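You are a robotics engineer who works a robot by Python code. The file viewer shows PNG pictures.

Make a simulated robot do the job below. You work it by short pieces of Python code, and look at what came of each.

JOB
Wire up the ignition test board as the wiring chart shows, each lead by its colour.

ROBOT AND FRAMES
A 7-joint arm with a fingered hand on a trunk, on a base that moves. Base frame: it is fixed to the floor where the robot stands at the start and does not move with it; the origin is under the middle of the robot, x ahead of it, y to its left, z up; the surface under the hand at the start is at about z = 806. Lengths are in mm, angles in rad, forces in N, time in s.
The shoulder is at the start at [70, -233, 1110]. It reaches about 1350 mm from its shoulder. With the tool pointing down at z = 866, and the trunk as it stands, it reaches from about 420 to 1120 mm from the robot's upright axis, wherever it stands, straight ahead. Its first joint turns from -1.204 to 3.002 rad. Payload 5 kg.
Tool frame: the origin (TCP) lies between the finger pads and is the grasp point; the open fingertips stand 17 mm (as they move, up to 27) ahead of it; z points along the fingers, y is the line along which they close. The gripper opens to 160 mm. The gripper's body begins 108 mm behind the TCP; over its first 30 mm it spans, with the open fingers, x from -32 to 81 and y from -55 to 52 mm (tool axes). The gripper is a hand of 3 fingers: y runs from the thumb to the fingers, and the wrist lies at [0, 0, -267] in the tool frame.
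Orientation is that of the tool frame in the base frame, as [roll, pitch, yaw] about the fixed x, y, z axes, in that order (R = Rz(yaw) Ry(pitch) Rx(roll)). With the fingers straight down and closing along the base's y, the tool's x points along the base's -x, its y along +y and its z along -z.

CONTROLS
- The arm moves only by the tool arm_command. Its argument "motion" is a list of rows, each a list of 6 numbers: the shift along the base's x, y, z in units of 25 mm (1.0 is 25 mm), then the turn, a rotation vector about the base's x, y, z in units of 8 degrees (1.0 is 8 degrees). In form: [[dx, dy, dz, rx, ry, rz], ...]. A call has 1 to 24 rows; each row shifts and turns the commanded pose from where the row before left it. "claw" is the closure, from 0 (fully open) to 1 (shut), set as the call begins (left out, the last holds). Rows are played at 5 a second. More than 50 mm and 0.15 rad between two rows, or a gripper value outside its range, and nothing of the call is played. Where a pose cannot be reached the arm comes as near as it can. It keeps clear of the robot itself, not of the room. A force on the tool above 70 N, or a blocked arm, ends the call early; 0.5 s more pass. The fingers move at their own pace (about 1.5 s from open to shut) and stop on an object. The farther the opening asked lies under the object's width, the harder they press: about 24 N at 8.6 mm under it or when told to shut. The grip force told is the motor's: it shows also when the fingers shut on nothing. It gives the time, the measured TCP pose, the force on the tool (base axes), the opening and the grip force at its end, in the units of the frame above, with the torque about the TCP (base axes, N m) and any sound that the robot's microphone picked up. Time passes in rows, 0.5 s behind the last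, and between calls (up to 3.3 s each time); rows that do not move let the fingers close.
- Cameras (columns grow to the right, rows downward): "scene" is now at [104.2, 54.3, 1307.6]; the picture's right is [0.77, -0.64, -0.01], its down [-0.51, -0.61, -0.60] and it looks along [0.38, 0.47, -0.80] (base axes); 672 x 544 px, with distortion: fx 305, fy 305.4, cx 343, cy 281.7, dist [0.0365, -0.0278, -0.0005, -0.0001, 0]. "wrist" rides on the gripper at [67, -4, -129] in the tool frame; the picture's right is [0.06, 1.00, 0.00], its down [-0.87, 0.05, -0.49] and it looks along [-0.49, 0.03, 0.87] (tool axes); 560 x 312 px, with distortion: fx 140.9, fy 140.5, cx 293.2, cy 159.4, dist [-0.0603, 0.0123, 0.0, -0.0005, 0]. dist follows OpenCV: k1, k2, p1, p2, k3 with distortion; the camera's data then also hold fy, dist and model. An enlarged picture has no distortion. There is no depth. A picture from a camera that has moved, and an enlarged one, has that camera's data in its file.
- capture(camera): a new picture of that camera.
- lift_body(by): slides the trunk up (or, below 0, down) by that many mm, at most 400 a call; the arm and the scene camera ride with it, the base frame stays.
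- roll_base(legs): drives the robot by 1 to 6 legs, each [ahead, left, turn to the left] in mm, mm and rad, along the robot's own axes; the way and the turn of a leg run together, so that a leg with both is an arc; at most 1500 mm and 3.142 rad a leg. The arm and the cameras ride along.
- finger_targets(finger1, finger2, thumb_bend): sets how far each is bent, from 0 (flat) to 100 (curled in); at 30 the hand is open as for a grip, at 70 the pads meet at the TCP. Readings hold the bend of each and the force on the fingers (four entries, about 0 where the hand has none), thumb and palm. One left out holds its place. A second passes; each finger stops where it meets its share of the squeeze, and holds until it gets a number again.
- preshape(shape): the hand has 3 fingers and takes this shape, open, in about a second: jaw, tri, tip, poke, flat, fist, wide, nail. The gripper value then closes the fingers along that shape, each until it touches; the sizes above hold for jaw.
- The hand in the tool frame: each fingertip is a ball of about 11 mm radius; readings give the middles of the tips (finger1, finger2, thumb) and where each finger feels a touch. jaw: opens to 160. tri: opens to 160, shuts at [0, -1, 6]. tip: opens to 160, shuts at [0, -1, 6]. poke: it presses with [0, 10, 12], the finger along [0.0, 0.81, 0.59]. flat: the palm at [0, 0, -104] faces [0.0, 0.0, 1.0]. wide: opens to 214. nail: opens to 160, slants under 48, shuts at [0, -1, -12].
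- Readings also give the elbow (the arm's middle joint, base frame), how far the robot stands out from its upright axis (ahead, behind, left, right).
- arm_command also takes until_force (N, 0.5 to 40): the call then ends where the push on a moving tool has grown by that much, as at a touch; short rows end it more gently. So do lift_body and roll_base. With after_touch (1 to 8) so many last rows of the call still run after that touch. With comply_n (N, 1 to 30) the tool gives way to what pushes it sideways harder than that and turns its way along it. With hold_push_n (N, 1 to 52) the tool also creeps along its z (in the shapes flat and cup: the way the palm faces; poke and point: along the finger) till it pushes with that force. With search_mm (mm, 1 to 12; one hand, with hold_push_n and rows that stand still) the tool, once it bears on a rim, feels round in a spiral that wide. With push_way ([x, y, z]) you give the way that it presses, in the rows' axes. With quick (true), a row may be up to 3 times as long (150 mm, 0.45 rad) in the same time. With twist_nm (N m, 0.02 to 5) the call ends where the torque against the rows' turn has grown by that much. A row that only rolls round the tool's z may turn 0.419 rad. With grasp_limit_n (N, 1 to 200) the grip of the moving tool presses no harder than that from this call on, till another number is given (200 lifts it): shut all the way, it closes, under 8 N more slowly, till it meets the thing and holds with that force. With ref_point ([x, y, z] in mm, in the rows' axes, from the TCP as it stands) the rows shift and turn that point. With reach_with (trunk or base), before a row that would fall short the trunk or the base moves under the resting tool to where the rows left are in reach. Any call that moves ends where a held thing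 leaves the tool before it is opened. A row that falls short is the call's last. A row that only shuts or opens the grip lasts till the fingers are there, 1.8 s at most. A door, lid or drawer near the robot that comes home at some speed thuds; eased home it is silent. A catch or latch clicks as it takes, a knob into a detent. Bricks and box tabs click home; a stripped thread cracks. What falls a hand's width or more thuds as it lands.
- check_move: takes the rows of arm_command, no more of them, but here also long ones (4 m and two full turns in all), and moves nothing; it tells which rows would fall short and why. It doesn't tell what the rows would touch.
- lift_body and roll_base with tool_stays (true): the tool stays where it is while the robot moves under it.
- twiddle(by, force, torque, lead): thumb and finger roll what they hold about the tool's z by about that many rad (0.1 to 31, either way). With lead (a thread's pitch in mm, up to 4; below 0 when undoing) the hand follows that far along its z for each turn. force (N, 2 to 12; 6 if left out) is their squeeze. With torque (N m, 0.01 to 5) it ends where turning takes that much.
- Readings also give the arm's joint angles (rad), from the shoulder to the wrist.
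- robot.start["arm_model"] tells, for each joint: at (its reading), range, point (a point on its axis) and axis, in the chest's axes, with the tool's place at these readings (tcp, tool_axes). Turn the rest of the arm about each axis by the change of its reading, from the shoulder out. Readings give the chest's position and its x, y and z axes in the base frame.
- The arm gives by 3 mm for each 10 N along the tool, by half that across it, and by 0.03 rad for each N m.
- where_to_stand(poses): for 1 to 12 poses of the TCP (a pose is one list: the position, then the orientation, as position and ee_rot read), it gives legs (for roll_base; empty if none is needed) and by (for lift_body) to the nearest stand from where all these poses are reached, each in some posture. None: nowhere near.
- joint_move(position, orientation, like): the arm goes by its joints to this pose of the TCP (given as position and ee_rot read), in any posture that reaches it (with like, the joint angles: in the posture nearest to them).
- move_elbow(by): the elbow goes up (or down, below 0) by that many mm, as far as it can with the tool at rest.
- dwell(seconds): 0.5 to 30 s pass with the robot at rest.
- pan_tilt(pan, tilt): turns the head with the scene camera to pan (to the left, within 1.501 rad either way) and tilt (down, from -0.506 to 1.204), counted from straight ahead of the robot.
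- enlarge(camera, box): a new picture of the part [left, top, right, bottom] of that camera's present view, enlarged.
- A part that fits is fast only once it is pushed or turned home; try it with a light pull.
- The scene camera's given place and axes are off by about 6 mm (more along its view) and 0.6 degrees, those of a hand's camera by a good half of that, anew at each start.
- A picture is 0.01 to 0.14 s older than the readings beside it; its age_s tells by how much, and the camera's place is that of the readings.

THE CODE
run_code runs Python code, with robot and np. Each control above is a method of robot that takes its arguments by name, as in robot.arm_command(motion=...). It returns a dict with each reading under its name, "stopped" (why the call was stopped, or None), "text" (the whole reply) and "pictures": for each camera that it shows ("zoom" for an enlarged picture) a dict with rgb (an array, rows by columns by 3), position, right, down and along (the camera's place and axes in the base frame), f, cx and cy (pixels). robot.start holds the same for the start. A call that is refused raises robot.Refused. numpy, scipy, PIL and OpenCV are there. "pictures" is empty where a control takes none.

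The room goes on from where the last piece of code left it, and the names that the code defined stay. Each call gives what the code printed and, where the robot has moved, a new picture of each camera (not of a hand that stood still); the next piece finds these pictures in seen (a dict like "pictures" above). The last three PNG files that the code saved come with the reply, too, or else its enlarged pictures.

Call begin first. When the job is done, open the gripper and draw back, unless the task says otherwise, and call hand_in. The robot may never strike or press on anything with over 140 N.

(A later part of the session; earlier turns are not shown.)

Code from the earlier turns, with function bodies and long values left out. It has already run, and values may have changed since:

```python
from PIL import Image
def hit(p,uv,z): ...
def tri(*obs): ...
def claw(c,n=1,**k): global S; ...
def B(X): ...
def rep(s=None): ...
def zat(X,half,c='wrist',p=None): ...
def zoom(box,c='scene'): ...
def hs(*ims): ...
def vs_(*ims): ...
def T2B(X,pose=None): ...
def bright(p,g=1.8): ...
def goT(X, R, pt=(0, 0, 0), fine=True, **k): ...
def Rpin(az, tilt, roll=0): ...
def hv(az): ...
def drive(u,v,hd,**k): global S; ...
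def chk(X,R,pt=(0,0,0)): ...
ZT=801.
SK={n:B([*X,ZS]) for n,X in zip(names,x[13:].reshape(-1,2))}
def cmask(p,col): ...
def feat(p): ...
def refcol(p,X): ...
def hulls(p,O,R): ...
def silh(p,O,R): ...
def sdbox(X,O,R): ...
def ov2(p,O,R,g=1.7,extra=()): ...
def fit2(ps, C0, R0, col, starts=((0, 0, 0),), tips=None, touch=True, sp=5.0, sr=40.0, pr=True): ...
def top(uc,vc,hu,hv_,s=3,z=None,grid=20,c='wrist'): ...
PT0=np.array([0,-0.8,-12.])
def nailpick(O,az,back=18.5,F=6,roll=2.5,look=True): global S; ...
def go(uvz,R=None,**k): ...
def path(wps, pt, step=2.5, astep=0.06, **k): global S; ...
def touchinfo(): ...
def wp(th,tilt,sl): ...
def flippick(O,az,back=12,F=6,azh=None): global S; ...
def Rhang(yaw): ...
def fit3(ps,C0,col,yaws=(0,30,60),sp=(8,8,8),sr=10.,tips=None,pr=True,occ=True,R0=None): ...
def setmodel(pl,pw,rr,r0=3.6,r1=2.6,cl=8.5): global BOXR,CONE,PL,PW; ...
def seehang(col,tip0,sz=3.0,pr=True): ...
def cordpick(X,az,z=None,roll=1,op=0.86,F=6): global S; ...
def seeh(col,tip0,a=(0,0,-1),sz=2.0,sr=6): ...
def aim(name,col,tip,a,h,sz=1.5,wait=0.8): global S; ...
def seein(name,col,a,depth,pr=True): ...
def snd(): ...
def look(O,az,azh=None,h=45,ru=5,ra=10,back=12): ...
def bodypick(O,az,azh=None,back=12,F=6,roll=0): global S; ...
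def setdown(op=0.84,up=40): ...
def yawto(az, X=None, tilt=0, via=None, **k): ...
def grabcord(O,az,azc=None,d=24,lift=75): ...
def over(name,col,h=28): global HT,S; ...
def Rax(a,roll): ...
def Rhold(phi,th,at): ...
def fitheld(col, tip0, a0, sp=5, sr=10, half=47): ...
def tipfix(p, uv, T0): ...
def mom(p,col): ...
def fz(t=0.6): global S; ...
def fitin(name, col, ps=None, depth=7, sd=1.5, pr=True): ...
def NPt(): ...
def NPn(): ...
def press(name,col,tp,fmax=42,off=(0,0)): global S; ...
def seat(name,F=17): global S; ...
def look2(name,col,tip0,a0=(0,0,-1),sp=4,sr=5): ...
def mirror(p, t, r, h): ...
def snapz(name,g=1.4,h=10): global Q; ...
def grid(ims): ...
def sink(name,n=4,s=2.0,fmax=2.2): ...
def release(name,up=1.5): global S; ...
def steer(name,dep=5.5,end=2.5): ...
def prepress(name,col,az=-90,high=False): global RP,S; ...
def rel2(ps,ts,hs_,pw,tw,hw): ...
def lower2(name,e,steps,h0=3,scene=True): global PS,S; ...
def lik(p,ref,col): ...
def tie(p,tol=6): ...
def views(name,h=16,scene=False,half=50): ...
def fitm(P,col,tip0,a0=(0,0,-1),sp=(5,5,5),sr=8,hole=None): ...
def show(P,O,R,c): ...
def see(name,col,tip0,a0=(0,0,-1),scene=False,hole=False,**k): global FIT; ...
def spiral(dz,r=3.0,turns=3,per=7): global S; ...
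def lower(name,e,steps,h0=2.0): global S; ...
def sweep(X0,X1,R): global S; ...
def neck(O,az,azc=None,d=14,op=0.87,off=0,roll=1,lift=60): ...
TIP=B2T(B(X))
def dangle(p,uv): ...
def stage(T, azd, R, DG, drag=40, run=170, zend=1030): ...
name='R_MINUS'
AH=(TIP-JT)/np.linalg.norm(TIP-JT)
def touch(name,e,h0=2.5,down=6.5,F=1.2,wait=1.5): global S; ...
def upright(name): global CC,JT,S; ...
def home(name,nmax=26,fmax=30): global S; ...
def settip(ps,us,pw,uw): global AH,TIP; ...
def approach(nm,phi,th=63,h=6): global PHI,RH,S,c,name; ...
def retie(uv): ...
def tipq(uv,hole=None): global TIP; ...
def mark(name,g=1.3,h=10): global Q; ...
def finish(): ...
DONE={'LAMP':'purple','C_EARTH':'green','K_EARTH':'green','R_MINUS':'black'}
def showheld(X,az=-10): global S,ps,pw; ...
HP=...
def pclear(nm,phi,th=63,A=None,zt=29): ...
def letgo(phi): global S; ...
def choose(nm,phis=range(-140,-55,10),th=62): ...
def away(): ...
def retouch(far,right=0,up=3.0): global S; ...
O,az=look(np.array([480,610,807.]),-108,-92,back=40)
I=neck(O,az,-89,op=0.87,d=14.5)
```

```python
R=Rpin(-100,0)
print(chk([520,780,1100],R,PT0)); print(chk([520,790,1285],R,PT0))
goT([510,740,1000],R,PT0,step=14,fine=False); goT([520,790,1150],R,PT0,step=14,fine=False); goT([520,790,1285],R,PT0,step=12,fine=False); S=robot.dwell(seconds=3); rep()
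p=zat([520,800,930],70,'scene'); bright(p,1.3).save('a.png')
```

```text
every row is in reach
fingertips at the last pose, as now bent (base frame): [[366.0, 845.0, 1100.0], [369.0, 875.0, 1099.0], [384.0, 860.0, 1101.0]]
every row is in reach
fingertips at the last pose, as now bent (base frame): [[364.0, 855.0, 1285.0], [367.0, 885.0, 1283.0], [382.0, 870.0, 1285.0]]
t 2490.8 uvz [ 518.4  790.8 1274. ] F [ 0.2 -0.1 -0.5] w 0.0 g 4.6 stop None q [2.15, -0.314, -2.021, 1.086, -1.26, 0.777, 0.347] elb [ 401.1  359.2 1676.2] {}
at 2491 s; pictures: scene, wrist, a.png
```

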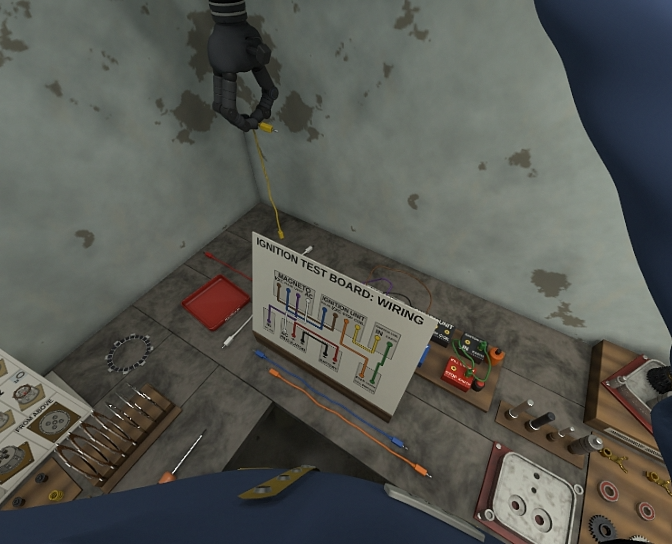

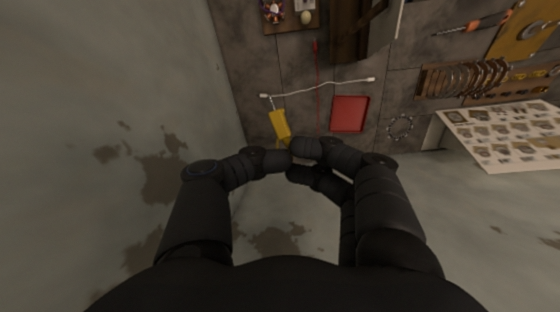

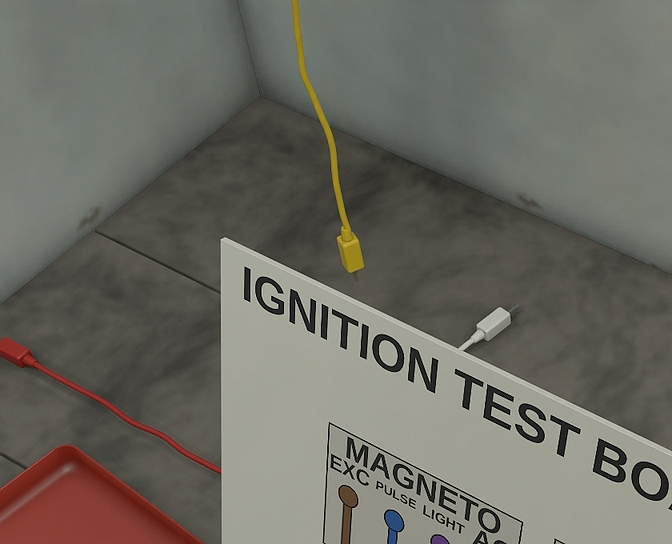

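```python
DG=dangle(p,(356,281))
ps=zat(T2B([45,-20,0]),28,'scene'); pw=zoom([225,80,335,170],'wrist')
hs(bright(pw,1.5),bright(ps,1.3).crop((0,0,672,400))).save('a.png')
print(HP)
D0=dict(DONE); A0=np.array([0.8,-0.55,0.1]); A0/=np.linalg.norm(A0)
def table(nm,extra=(),phis=range(-220,-45,15),th=62):
    global DONE
    DONE=dict(D0); DONE.update({k:'x' for k in extra})
    o=[]
    for phi in phis:
        a,b=pclear(nm,phi,th,A0); o.append(f'{phi}:{a[0][0]}{a[0][1]}#{a[0][2]}/{b[0]}{b[1][:2]}')
    DONE=dict(D0); print(nm,extra,' '.join(o))
table('I_COIL'); table('C_IN',['I_COIL']); table('C_IN'); table('I_COIL',['C_IN']); table('I_STOP',['I_COIL','C_IN']); table('K_STOP',['C_IN','I_COIL'])
table('B_PLUS'); table('R_PLUS'); table('R_AC'); table('R_AC',['R_PLUS']); table('R_PLUS',['R_AC']); table('M_AC'); table('M_PULSE'); table('I_PULSE',['I_COIL'])
```

```text
dangle [  22.9   14.1 -386. ] 11.553368112881481
[[  67.   -4. -129.   21.]
 [  40.   -4. -129.   12.]
 [   0.  -38.  -20.   14.]
 [   0.  -57.  -51.   16.]
 [   0.  -24.  -15.   12.]
 [   0.  -10.  -13.   11.]
 [  15.    5.  -11.   11.]
 [  15.   20.  -14.   12.]
 [  15.   36.  -20.   14.]
 [  15.   56.  -51.   15.]
 [   0.  -20. -135.   36.]
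 [   0.   20. -135.   36.]
 [   0.  -50.  -85.   17.]]
I_COIL () -220:15B_MINUS#0/2ch -205:-1B_MINUS#0/-27ch -190:14B_MINUS#0/-43ch -175:22I_EXC#8/-6ch -160:19C_EARTH#3/52ch -145:5C_EARTH#3/63to -130:0K_EARTH#0/36sh -115:2K_EARTH#0/28sh -100:10coil#10/44sh -85:-6coil#0/63to -70:-11coil#0/63to -55:19coil#0/19wa
C_IN ['I_COIL'] -220:7B_MINUS#0/3ch -205:5K_EARTH#3/-27ch -190:1C_EARTH#4/-7ch -175:-7C_EARTH#2/51ch -160:-15C_EARTH#2/47sh -145:-15C_EARTH#2/23sh -130:-19coil#3/8sh -115:-2coil#3/9sh -100:11C_EARTH#2/15sh -85:15C_EARTH#6/45sh -70:12C_EARTH#6/63to -55:10C_EARTH#6/19wa
C_IN () -220:7B_MINUS#0/3ch -205:5K_EARTH#3/-27ch -190:1C_EARTH#4/-7ch -175:-7C_EARTH#2/51ch -160:-15C_EARTH#2/47sh -145:-15C_EARTH#2/23sh -130:-19coil#3/8sh -115:-2coil#3/9sh -100:11C_EARTH#2/15sh -85:15C_EARTH#6/45sh -70:12C_EARTH#6/63to -55:10C_EARTH#6/19wa
I_COIL ['C_IN'] -220:15B_MINUS#0/2ch -205:-1B_MINUS#0/-27ch -190:14B_MINUS#0/-43ch -175:6C_IN#2/-6ch -160:1C_IN#2/52ch -145:-5C_IN#3/63to -130:-9C_IN#3/36sh -115:2C_IN#3/28sh -100:10coil#10/44sh -85:-6coil#0/63to -70:-11coil#0/63to -55:19coil#0/19wa
I_STOP ['I_COIL', 'C_IN'] -220:1R_MINUS#0/3ch -205:4I_EXC#7/-27ch -190:1I_COIL#4/-43ch -175:-7I_COIL#2/-38ch -160:-15I_COIL#2/19ch -145:-15I_COIL#2/63to -130:-6I_COIL#2/50sh -115:-1K_EARTH#0/37sh -100:11I_COIL#2/46sh -85:3C_EARTH#0/63to -70:-1C_EARTH#0/63to -55:10I_COIL#6/19wa
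K_STOP ['C_IN', 'I_COIL'] -220:13K_EARTH#4/-38ch -205:7K_EARTH#4/-30ch -190:1K_EARTH#4/8ch -175:-7K_EARTH#2/46ch -160:-15K_EARTH#2/63to -145:-15K_EARTH#2/39sh -130:-6K_EARTH#2/14sh -115:3K_EARTH#2/2sh -100:11K_EARTH#2/-2sh -85:15K_EARTH#6/-7sh -70:8coil#12/-6sh -55:2C_IN#3/26sh
B_PLUS () -220:8B_MINUS#6/-38ch -205:4B_MINUS#7/-30ch -190:2B_MINUS#7/-36ch -175:2B_MINUS#7/-37ch -160:5B_MINUS#7/-3ch -145:9B_MINUS#7/33ch -130:14B_MINUS#7/57ch -115:17B_MINUS#6/49sh -100:20B_MINUS#6/34sh -85:4K_EARTH#0/35sh -70:-1K_EARTH#0/63sh -55:17B_MINUS#5/63to
R_PLUS () -220:12R_MINUS#4/-37ch -205:7R_MINUS#4/-31ch -190:1R_MINUS#4/-36ch -175:-7R_MINUS#2/-37ch -160:-16R_MINUS#2/-29ch -145:-14R_MINUS#2/-45ch -130:-6R_MINUS#2/-46ch -115:3R_MINUS#2/7ch -100:11R_MINUS#2/60ch -85:6B_MINUS#0/63to -70:3B_MINUS#0/63to -55:5M_LIGHT#3/63to
R_AC () -220:28LAMP#8/-38ch -205:22LAMP#8/-30ch -190:18LAMP#8/-36ch -175:15R_MINUS#2/-37ch -160:8R_MINUS#3/-29ch -145:-9R_MINUS#3/-45ch -130:-14R_MINUS#3/-56ch -115:2R_MINUS#3/-8ch -100:19R_MINUS#12/47ch -85:8B_MINUS#0/63to -70:3B_MINUS#0/63to -55:6M_LIGHT#12/63to
R_AC ['R_PLUS'] -220:13R_PLUS#4/-38ch -205:7R_PLUS#4/-30ch -190:1R_PLUS#4/-36ch -175:-7R_PLUS#2/-37ch -160:-15R_PLUS#2/-29ch -145:-15R_PLUS#2/-45ch -130:-14R_MINUS#3/-56ch -115:2R_MINUS#3/-8ch -100:11R_PLUS#2/47ch -85:8B_MINUS#0/63to -70:3B_MINUS#0/63to -55:6M_LIGHT#12/63to
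R_PLUS ['R_AC'] -220:8R_AC#6/-37ch -205:4R_AC#7/-31ch -190:1R_MINUS#4/-36ch -175:-7R_MINUS#2/-37ch -160:-16R_MINUS#2/-29ch -145:-14R_MINUS#2/-45ch -130:-6R_MINUS#2/-46ch -115:3R_MINUS#2/7ch -100:11R_MINUS#2/60ch -85:6B_MINUS#0/63to -70:3B_MINUS#0/63to -55:5M_LIGHT#3/63to
M_AC () -220:2R_MINUS#3/2ch -205:4M_LIGHT#7/-27ch -190:2M_LIGHT#7/-43ch -175:2M_LIGHT#7/-45ch -160:5M_LIGHT#7/-33ch -145:2I_EXC#3/-7ch -130:-1I_EXC#3/41ch -115:3B_MINUS#0/63to -100:16I_EXC#12/63to -85:22M_LIGHT#5/63to -70:20M_LIGHT#5/63to -55:17M_LIGHT#5/19wa
M_PULSE () -220:7M_EXC#6/3ch -205:4M_EXC#7/-27ch -190:1M_LIGHT#4/-43ch -175:-7M_LIGHT#2/-45ch -160:-15M_LIGHT#2/-33ch -145:-14M_LIGHT#2/-7ch -130:-6M_LIGHT#2/31ch -115:3M_LIGHT#2/63to -100:11M_LIGHT#2/63to -85:11I_EXC#0/63to -70:7I_EXC#0/63to -55:9M_LIGHT#6/19wa
I_PULSE ['I_COIL'] -220:10B_MINUS#3/3ch -205:5B_MINUS#3/-27ch -190:1I_EXC#4/-43ch -175:-7I_EXC#2/-45ch -160:-15I_EXC#2/-33ch -145:-15I_EXC#2/18ch -130:-6I_EXC#2/63to -115:3I_EXC#2/63to -100:11I_EXC#2/63to -85:15I_COIL#0/63to -70:12I_COIL#0/63to -55:10I_EXC#6/19wa
at 2491 s; pictures: a.png
```

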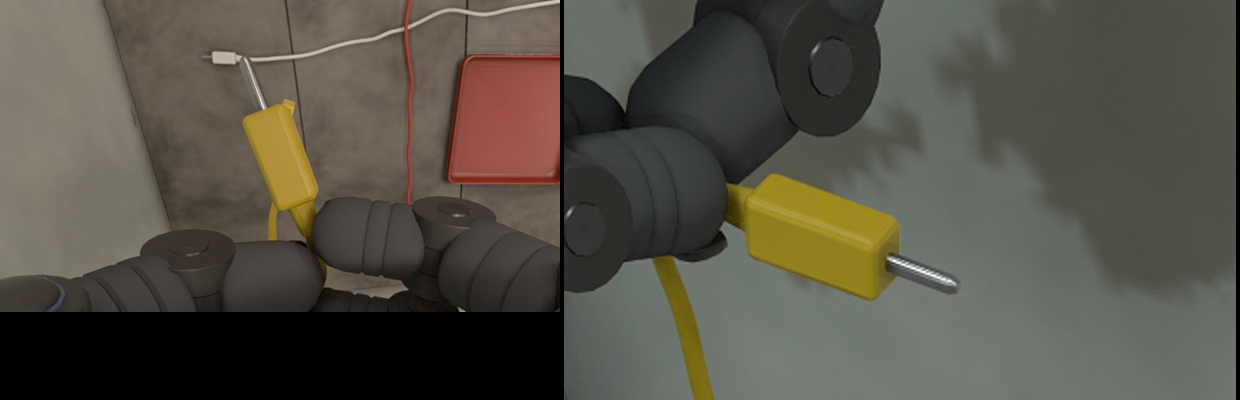

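```python
settip(ps,(394,289),pw,(243,58))
for X,t in (([600,500,1340],0),([600,250,1340],0),([600,50,1300],0),([590,-60,1260],0),([590,-60,1260],30),([590,-80,1190],30),([590,-80,1190],0)):
    print(X,t,chk(X,Rpin(-100,t),PT0)[:160].replace('\n',' '))
```

```text
held tip [ 56.6 -23.3   0.5] [0.1 0.1] 49.44042306746468
[600, 500, 1340] 0 every row is in reach fingertips at the last pose, as now bent (base frame): [[494.0, 583.0, 1340.0], [497.0, 613.0, 1339.0], [512.0, 598.0, 1341.0]]
[600, 250, 1340] 0 every row is in reach fingertips at the last pose, as now bent (base frame): [[538.0, 338.0, 1340.0], [541.0, 368.0, 1339.0], [556.0, 353.0, 1341.0]]
[600, 50, 1300] 0 every row is in reach fingertips at the last pose, as now bent (base frame): [[574.0, 141.0, 1299.0], [577.0, 171.0, 1298.0], [592.0, 156.0, 1300.0]]
[590, -60, 1260] 0 every row is in reach fingertips at the last pose, as now bent (base frame): [[584.0, 30.0, 1261.0], [587.0, 60.0, 1259.0], [602.0, 45.0, 1261.0]]
[590, -60, 1260] 30 every row is in reach fingertips at the last pose, as now bent (base frame): [[583.0, 33.0, 1253.0], [586.0, 60.0, 1267.0], [601.0, 46.0, 1261.0]]
[590, -80, 1190] 30 every row is in reach fingertips at the last pose, as now bent (base frame): [[587.0, 12.0, 1183.0], [590.0, 39.0, 1197.0], [605.0, 25.0, 1191.0]]
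[590, -80, 1190] 0 every row is in reach fingertips at the last pose, as now bent (base frame): [[587.0, 11.0, 1190.0], [590.0, 41.0, 1189.0], [605.0, 26.0, 1191.0]]
at 2491 s; pictures: scene, wrist
```

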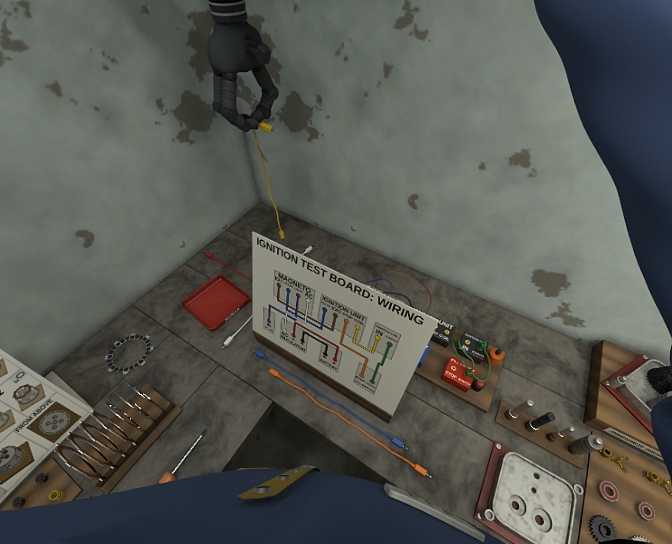

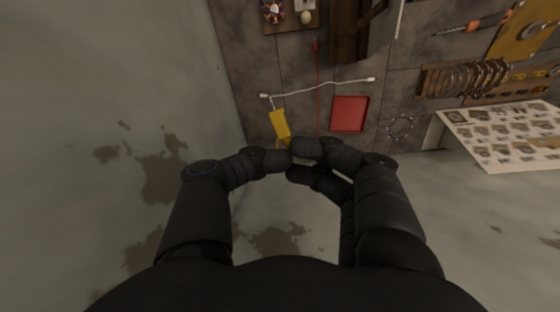

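```python
goT([560,640,1340],Rpin(-100,0),PT0,step=14,fine=False); rep()
goT([590,400,1340],Rpin(-100,10),PT0,step=14,fine=False); rep()
goT([590,200,1330],Rpin(-100,25),PT0,step=14,fine=False); rep()
goT([590,50,1320],Rpin(-100,30),PT0,step=12,fine=False); rep()
```

```text
t 2494.8 uvz [ 560.9  637.5 1328.2] F [ 0.3  0.  -1.1] w 0.0 g 5.1 stop None q [2.272, -0.033, -2.026, 1.431, -1.204, 0.756, 0.391] elb [ 445.6  209.8 1753.4] {'wall': (114, 'hand')}
t 2499.4 uvz [ 588.9  404.5 1328.4] F [-0.2  0.   0.2] w 0.0 g 5.0 stop None q [2.332, 0.494, -2.009, 1.932, -1.107, 0.534, 0.429] elb [ 492.8  -80.7 1743.3] {'wall': (86, 'hand')}
t 2503.7 uvz [ 592.3  205.6 1318.9] F [-0.2  0.7 -1.1] w 0.0 g 4.8 stop None q [2.419, 1.035, -2.061, 2.21, -1.066, 0.414, 0.237] elb [ 422.5 -351.5 1630.3] {'wall': (87, 'hand')}
t 2507.7 uvz [ 588.6   54.9 1309.9] F [ 0.4 -0.8  0.1] w 0.0 g 5.4 stop None q [2.525, 1.377, -2.084, 2.229, -1.262, 0.471, -0.054] elb [ 330.6 -470.2 1506.3] {'wall': (91, 'hand')}
at 2508 s; pictures: scene, wrist
```

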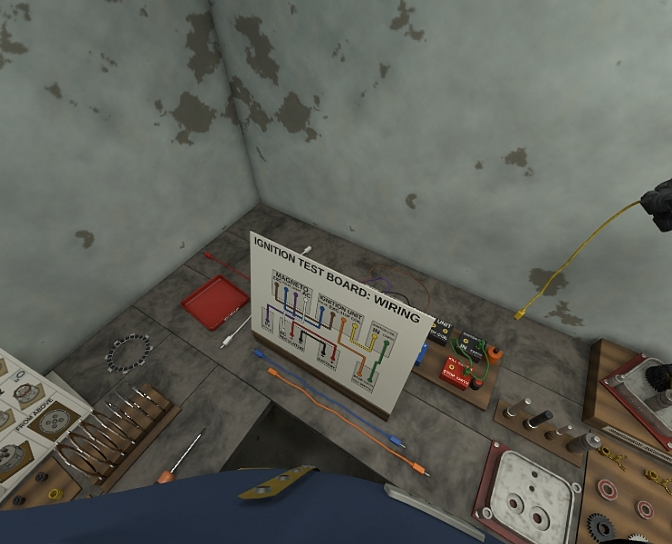

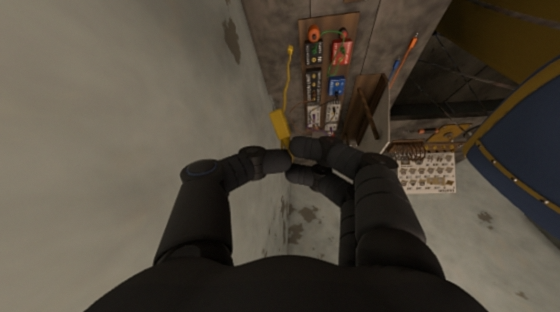

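```python
S=robot.dwell(seconds=3)
p1=zoom([490,290,550,338],'scene'); p2=zoom([250,25,330,70],'wrist')
hs(bright(p2,1.4),bright(p1,1.3)).save('a.png')
```

```text
at 2515 s; pictures: scene, wrist, a.png
```

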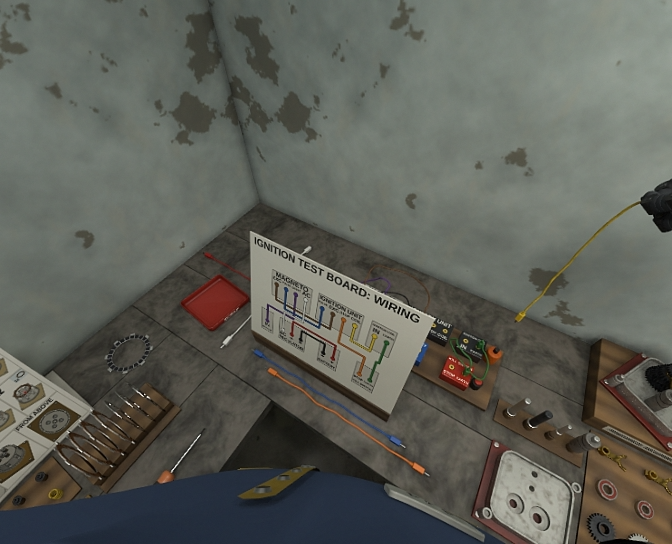

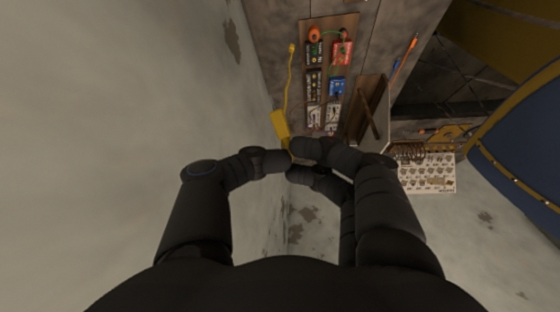

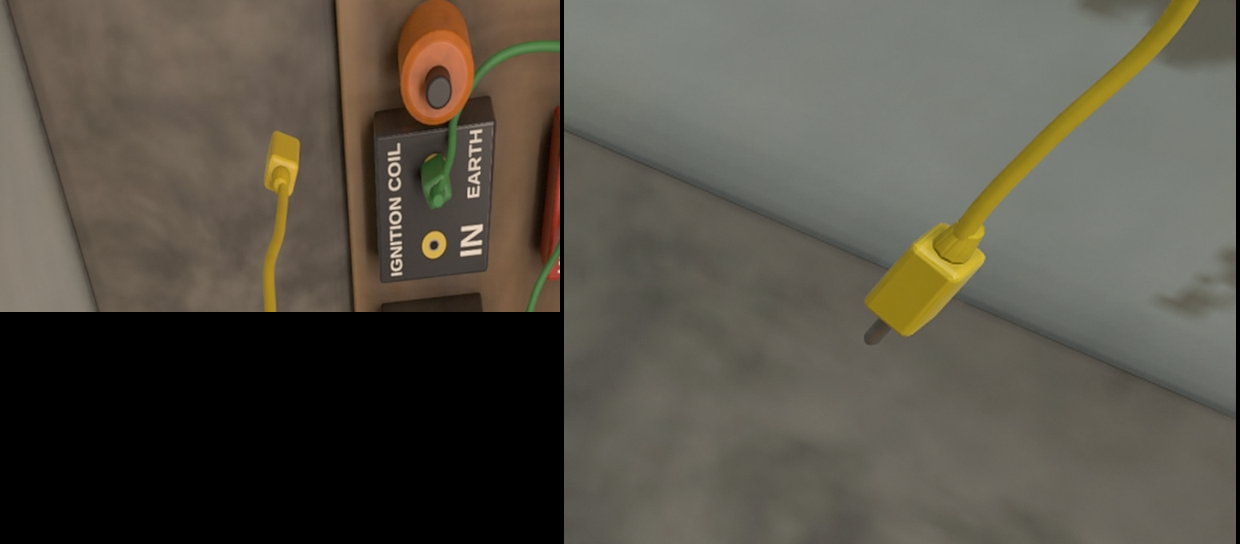

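```python
X,res=tri((p1,(404,235)),(p2,(282,185))); X=B(X); print(X,res); DG=X-T2B(PT0)+[0,0,-46]; print(DG)
R=Rpin(-100,30)
T=np.array([618,-65]); X=np.array([T[0],T[1],ZT])-DG; h=hv(90); print(X)
goT([X[0],20,1300],R,PT0,step=12,fine=False); goT([X[0],X[1],1225],R,PT0,step=12,fine=False); rep()
goT(X+[0,0,15],R,PT0,step=10,fine=False); robot.dwell(seconds=3); rep()
p=zat([618,-65,830],45,'scene'); bright(p,1.3).save('a.png')
```

```text
[608.3  83.6 977.3] [0.7 0.7]
[  20.3   35.7 -388.8]
[ 597.7 -100.7 1189.8]
t 2522.0 uvz [ 597.8  -94.2 1215.5] F [ 0.4 -0.6 -0.4] w 0.0 g 4.9 stop None q [2.412, 1.653, -2.035, 2.129, -1.464, 0.401, -0.456] elb [ 248.7 -517.1 1384.5] {'wall': (81, 'hand')}
t 2523.3 uvz [ 598.6  -96.1 1193.6] F [-0.3 -0.3 -0.1] w 0.0 g 5.5 stop None q [2.229, 1.667, -1.895, 2.138, -1.414, 0.387, -0.468] elb [ 239.9 -522.3 1376.7] {'wall': (81, 'hand')}
at 2527 s; pictures: scene, wrist, a.png
```

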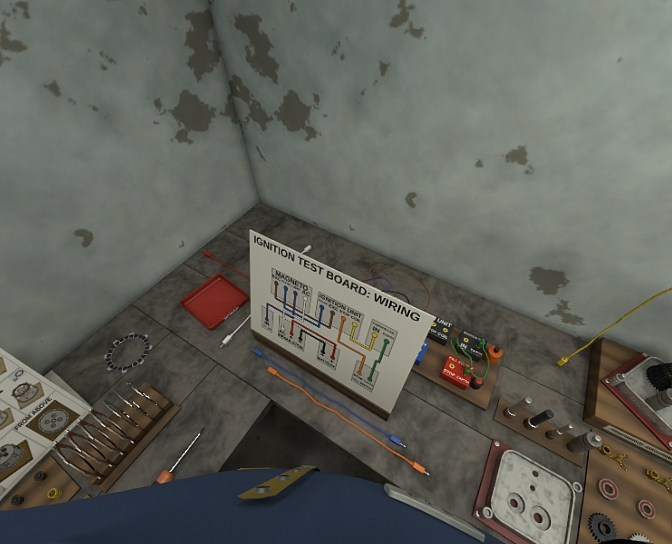

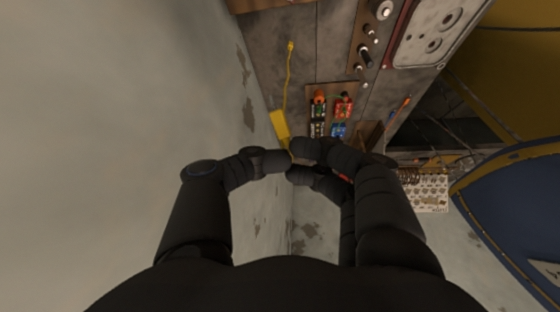

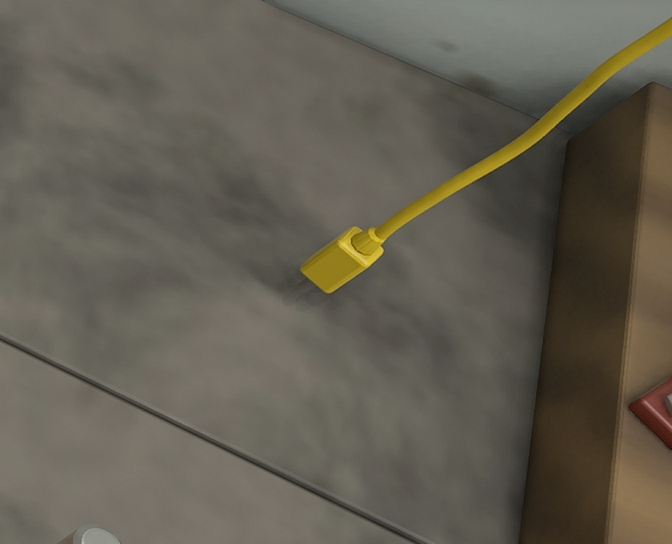

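```python
h=hv(85)
goT(X+h*5+[0,0,-6],R,PT0,step=6,fine=False); goT(X+h*75+[0,0,-40],R,PT0,step=10,fine=False)
goT(X+h*170+[0,0,-75],R,PT0,step=10,fine=False); goT(np.r_[(X+h*260)[:2],1030],R,PT0,step=12,fine=False); rep()
goT(np.r_[(X+h*360)[:2],1000],R,PT0,step=10,fine=False); rep()
p=zat([620,0,810],60,'scene'); bright(p,1.3).save('a.png')
```

```text
t 2539.9 uvz [ 621.9  164.9 1020.9] F [ 0.9 -0.2 -1.1] w 0.0 g 4.7 stop None q [1.885, 1.197, -2.136, 2.18, -0.759, 0.002, -0.12] elb [ 441.9 -392.5 1461.4] {'wall': (57, 'hand')}
t 2543.3 uvz [629.  262.8 988.1] F [-0.7  0.3 -0.2] w 0.0 g 4.7 stop None q [1.806, 0.984, -2.129, 2.121, -0.668, -0.087, -0.009] elb [ 520.3 -298.8 1464.5] {'wall': (50, 'hand')}
at 2543 s; pictures: scene, wrist, a.png
```

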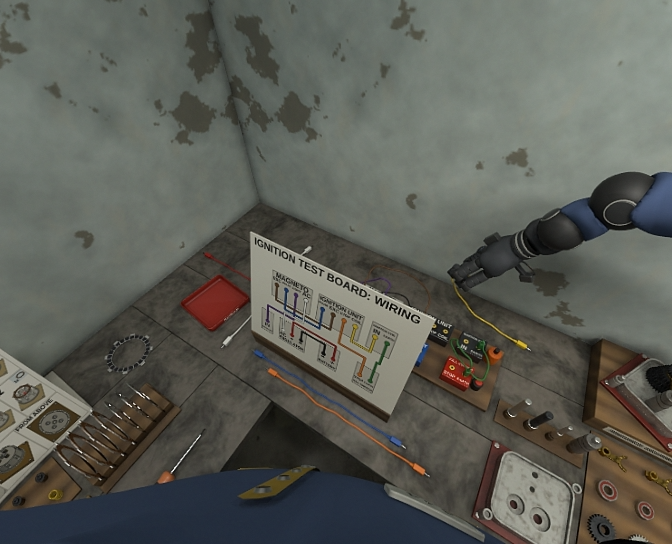

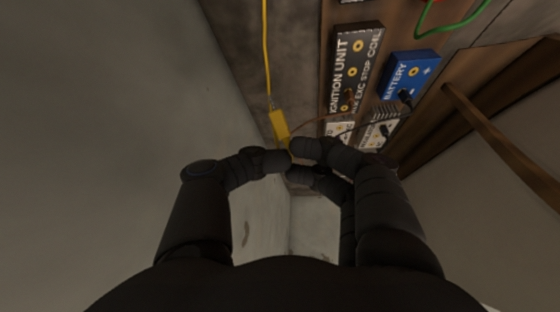

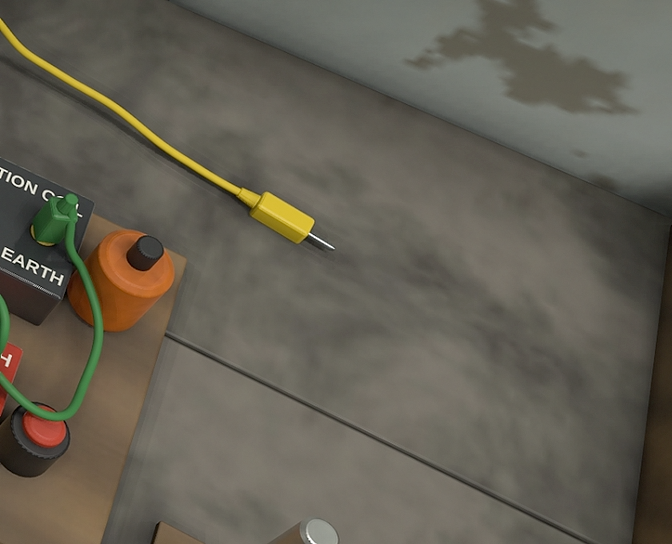

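```python
print(B(hit(p,(308,236),807)),B(hit(p,(240,192),807)))
choose('I_COIL',range(-175,-90,10))
for phi in (-160,-150): print(chk(SK['I_COIL']+[0,0,6],Rhold(phi,62,AH),TIP)[:300])
```

```text
[636.4  13.9 807. ] [643.7  48.7 807. ]
-175 [(16, 'I_EXC', 8), (30, 'K_EARTH', 12)] (-9, 'chart', 0)
-165 [(20, 'I_EXC', 8), (22, 'C_EARTH', 3)] (30, 'chart', 0)
-155 [(13, 'C_EARTH', 3), (26, 'I_EXC', 8)] (68, 'top', 5)
-145 [(8, 'C_EARTH', 3), (14, 'K_EARTH', 0)] (66, 'shafts', 0)
-135 [(-4, 'K_EARTH', 0), (7, 'C_EARTH', 3)] (43, 'shafts', 0)
-125 [(-8, 'K_EARTH', 0), (13, 'C_EARTH', 12)] (34, 'shafts', 0)
-115 [(7, 'K_EARTH', 0), (14, 'C_EARTH', 12)] (29, 'shafts', 1)
-105 [(16, 'coil', 10), (21, 'C_EARTH', 12)] (34, 'shafts', 1)
-95 [(3, 'coil', 0), (25, 'C_EARTH', 0)] (52, 'shafts', 1)
every row is in reach
fingertips at the last pose, as now bent (base frame): [[495.0, 337.0, 905.0], [513.0, 332.0, 928.0], [509.0, 320.0, 911.0]]
every row is in reach
fingertips at the last pose, as now bent (base frame): [[491.0, 337.0, 905.0], [510.0, 336.0, 928.0], [508.0, 323.0, 911.0]]
at 2543 s; pictures: scene, wrist
```

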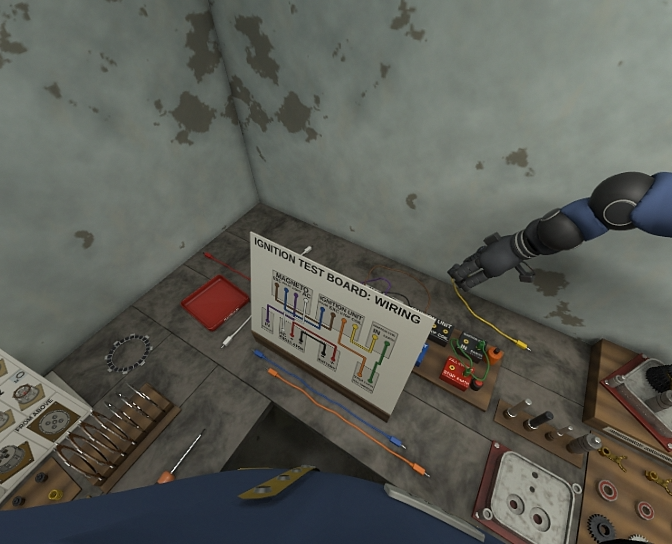

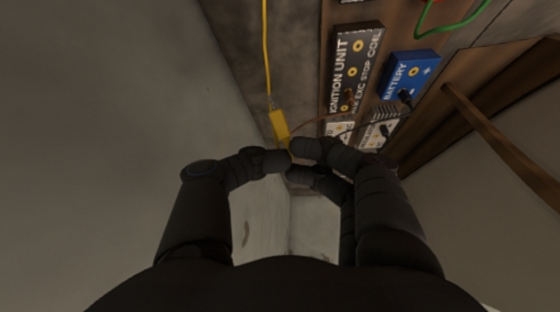

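```python
drive(-200,211,20,tool_stays=True)
goT([580,240,1000],Rhold(-158,20,AH),PT0,step=12,astep=0.09,fine=False); rep()
approach('I_COIL',-158,th=62)
```

```text
(array([-196.9,  210.2]), np.float64(19.95748728613369)) None
t 2550.9 uvz [582.7 241.7 991.5] F [-0.5  0.5 -0.9] w 0.0 g 4.9 stop None q [1.801, 0.798, -2.037, 2.075, -1.107, -0.333, 1.552] elb [ 457.4 -200.1 1480.6] {'chart': (113, 'hand')}
(57, 'chart', 0) cam [409.3 196.2 890.3]
t 2559.8 uvz [566.7 236.4 909.9] F [-0.5  0.5 -0.9] w 0.0 g 5.3 stop None q [1.173, 0.944, -2.124, 2.187, 0.897, -1.093, -0.159] elb [ 397.5 -286.5 1250.1] {'chart': (48, 'hand'), 'top': (87, 'hand'), 'shafts': (79, 'fore')}
[270.  90.] [276. 148.] ['I_COIL', 'I_STOP']
at 2560 s; pictures: scene, wrist, a.png
```

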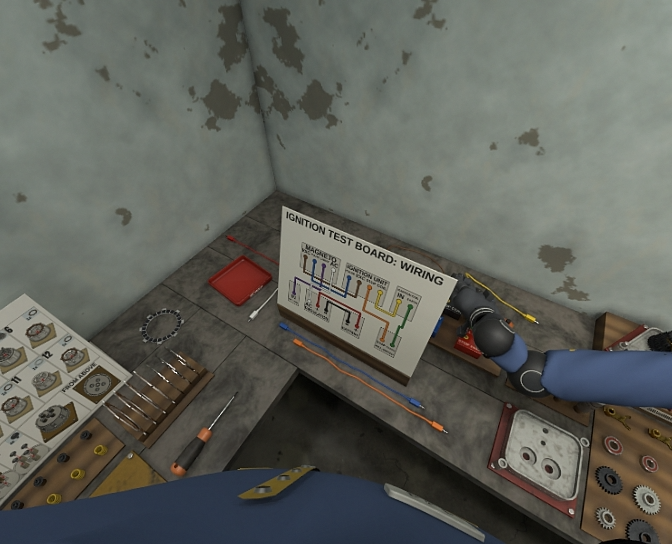

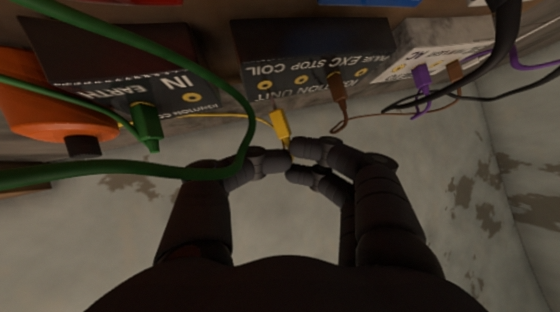

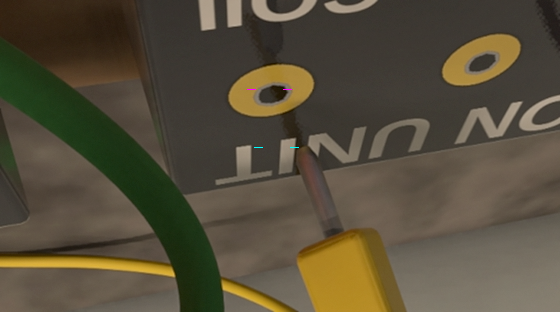

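```python
e=tipq((303,147),(272,93)); touch(name,e)
I=Image.open('a.png'); p=zat(SK[name]+[0,0,3],16,'wrist'); vs_(I,bright(p,1.6)).save('a.png')
```

```text
off [-1.2  0.7  0. ]
TIP [ 56.9 -19.4   1.1] e [1.  2.5 8.2]
[277.  94.] [284. 105.] ['I_STOP']
tip z [-2.8  1.2 -2.8] True [0.2 0.2 0.7]
[271.  92.] [270.  69.] ['I_STOP']
at 2567 s; pictures: scene, wrist, a.png
```

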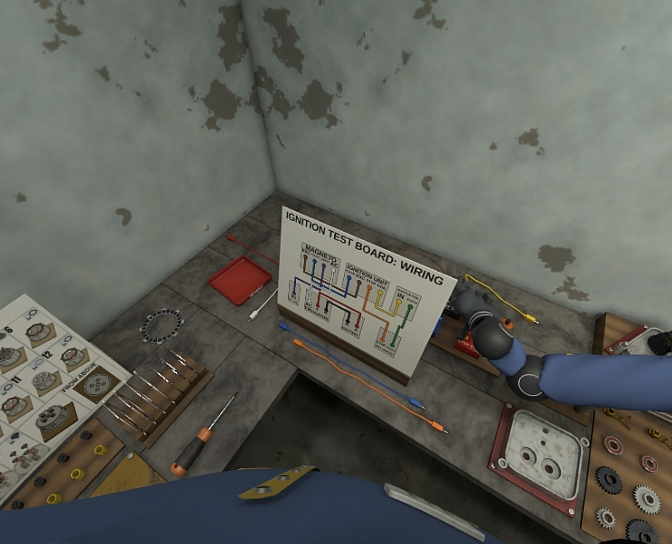

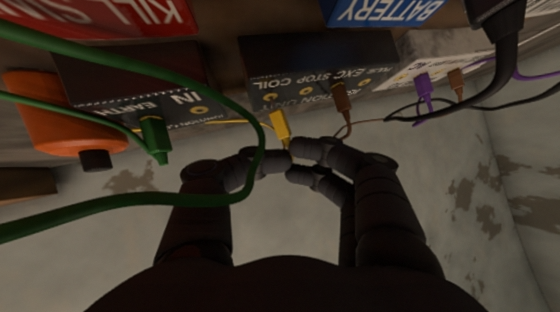

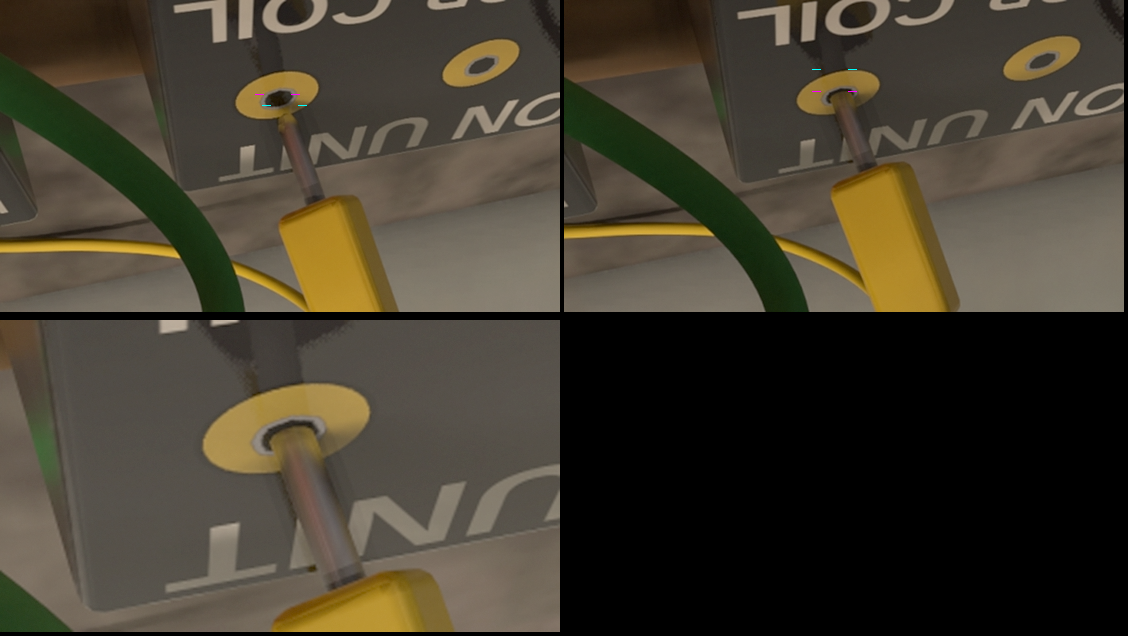

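```python
I=finish()
```

```text
JT [11.5 -5.6 -5.9] r0 [15.1  3.  42.4] [11.9  2.6 43.1]F1.9 [ 6.8  2.5 43.3]F2.5 [ 4.3  0.2 42.1]F2.0 [ 1.  -0.4 43. ]F0.3
I_COIL SNAP 42/3 41/4 39/2 39/6 38/7 37/8 36/11 32/9 seat 8 [ 0.1 -1.  30.4] [0.4 0.9 8.1]
up [-0.4  0.7 -0.1] None
t 2594.4 uvz [524.3 228.8 978.7] F [-0.4  0.7 -0.1] w 87.4 g 0.1 stop None q [1.77, 0.744, -2.0, 1.986, -1.243, 0.012, 1.548] elb [ 473.1 -168.1 1479.9] {'chart': (89, 'hand')}
at 2594 s; pictures: scene, wrist, a.png
```

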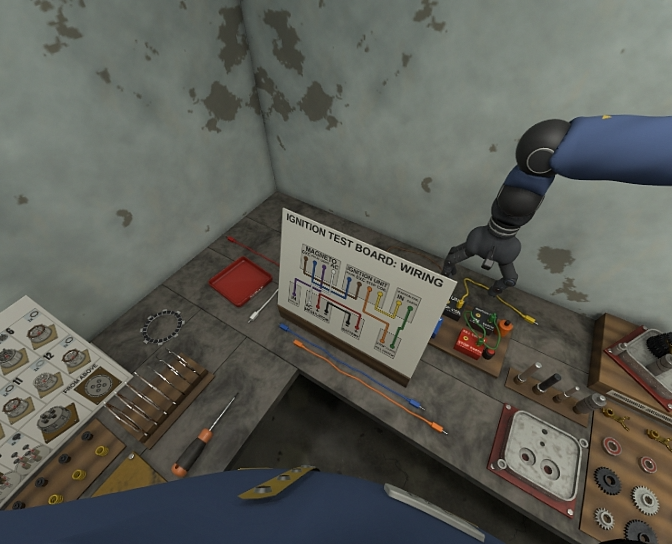

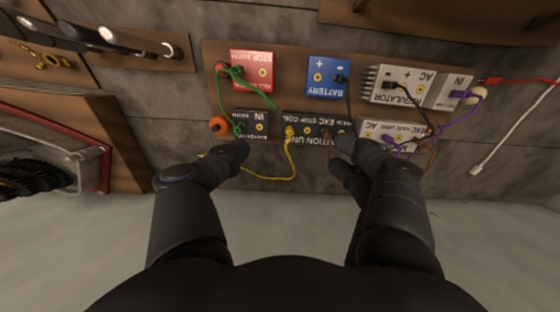

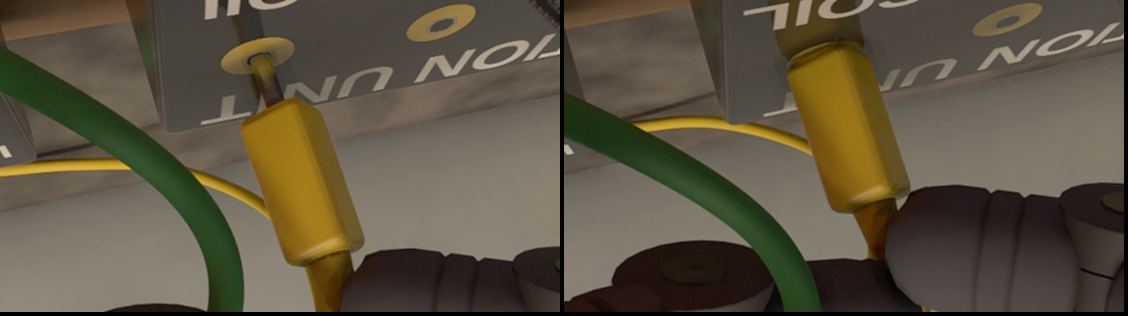

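```python
claw(0.87,3)
yawto(-102,[635,70,960]); rep()
O,az=look(np.array([636,14,807.]),-102,-102,back=40); rep()
I,p=top(640,60,45,70,s=5); hs(IMP,I).save('a.png')
```

```text
t 2600.1 uvz [634.7  70.5 946.9] F [-0.3 -0.4  0.1] w 22.0 g 0.1 stop None q [1.857, 0.911, -2.201, 1.798, -1.143, 0.077, -0.162] elb [ 431.1 -262.7 1487.4] {'wall': (39, 'hand')}
plug [636.5  15.5 807. ] -98.6 93
t 2602.6 uvz [643.7  55.9 843.6] F [ 0.  -0.3 -0.4] w 22.0 g 0.1 stop None q [1.676, 0.913, -2.157, 1.702, -1.056, -0.009, -0.25] elb [ 438.3 -258.6 1416.2] {'wall': (30, 'hand'), 'top': (74, 'hand'), 'shafts': (115, 'hand')}
at 2603 s; pictures: scene, wrist, a.png
```

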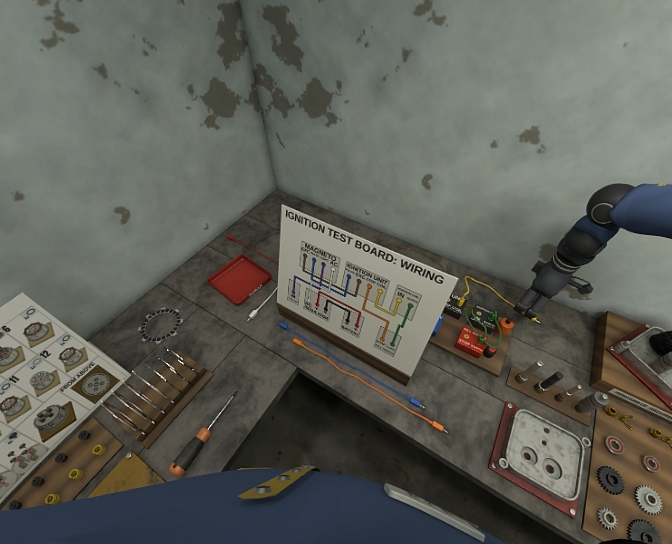

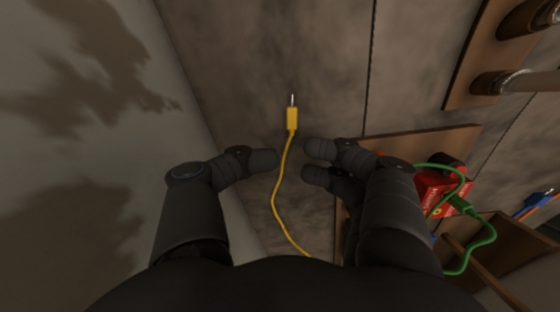

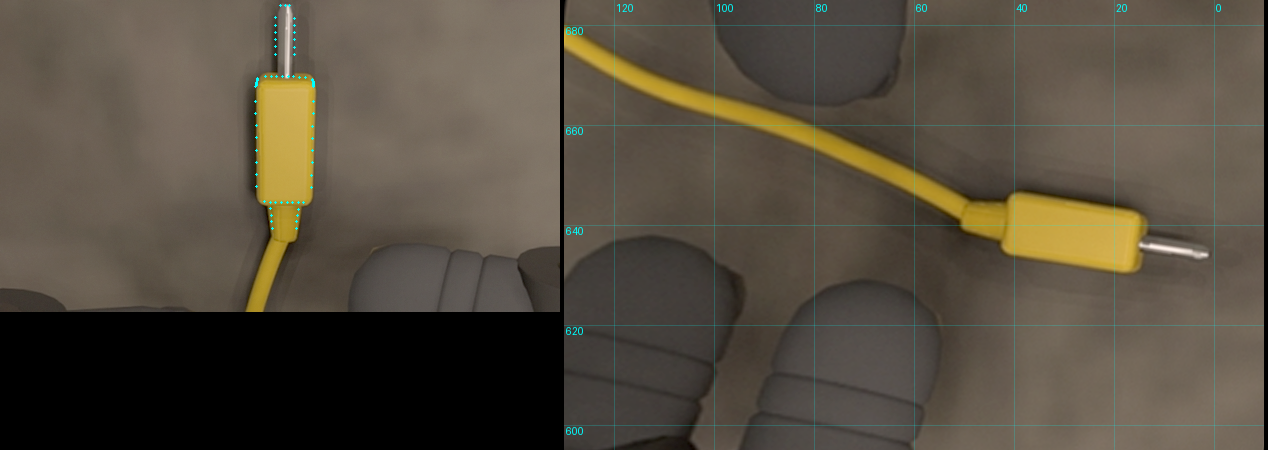

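```python
I=neck(O,az,-116,op=0.87,d=14.5); I.save('b.png'); rep()
```

```text
down -0.4
shut 0.1 [[15.8, 7.1, -11.8], [-15.5, 6.3, -11.3], [0.3, -11.3, -12.7]] [[13.8, -2.5, -8.1], None, [0.1, -11.3, -0.5]] [1.5, 0.1, 0.1, 0.0, 1.7, 0.1]
t 2612.6 uvz [646.6  61.9 858.8] F [ 0.  -0.3  0.2] w 0.1 g 5.0 stop None q [1.658, 0.915, -2.096, 1.686, -1.114, 0.012, -0.009] elb [ 440.9 -263.6 1411.4] {'wall': (30, 'hand'), 'top': (88, 'hand')}
at 2613 s; pictures: scene, wrist, b.png
```

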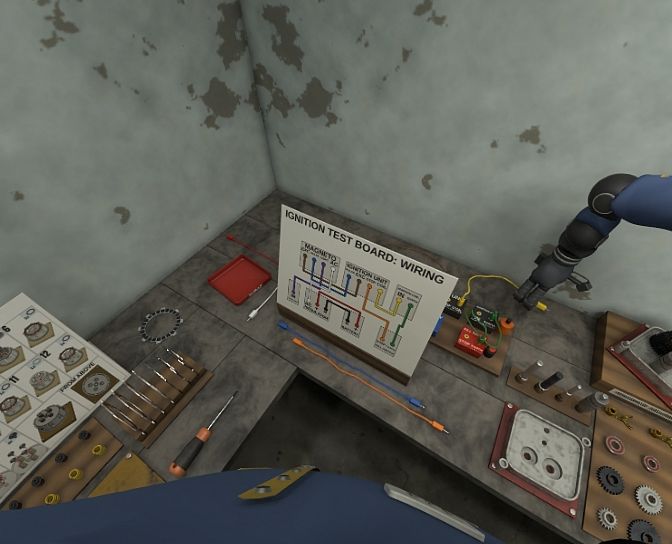

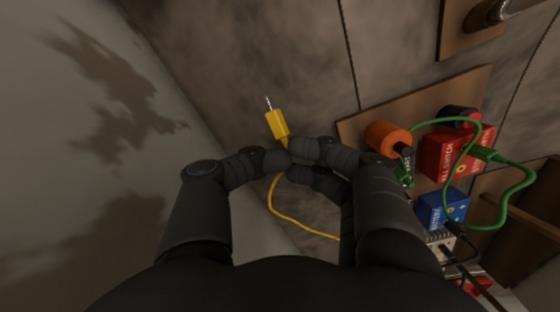

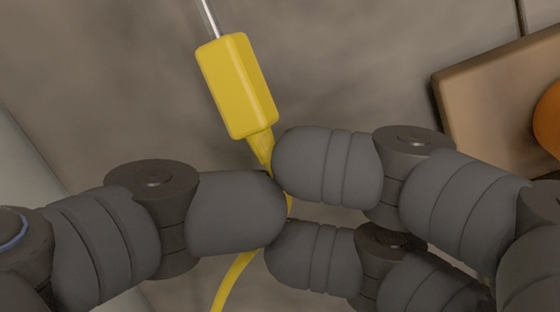

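```python
goT([630,80,960],Rpin(-120,0),PT0,step=14,fine=False)
showheld([590,130,1010],az=-135)
```

```text
t 2617.9 uvz [589.4 131.8 999.3] F [ 0.5 -0.1 -0.6] w 0.1 g 5.3 stop None q [1.831, 0.888, -2.032, 1.908, -1.274, 0.066, 0.55] elb [ 436.2 -248.5 1484.8] {'wall': (101, 'hand')}
at 2618 s; pictures: scene, wrist, a.png
```

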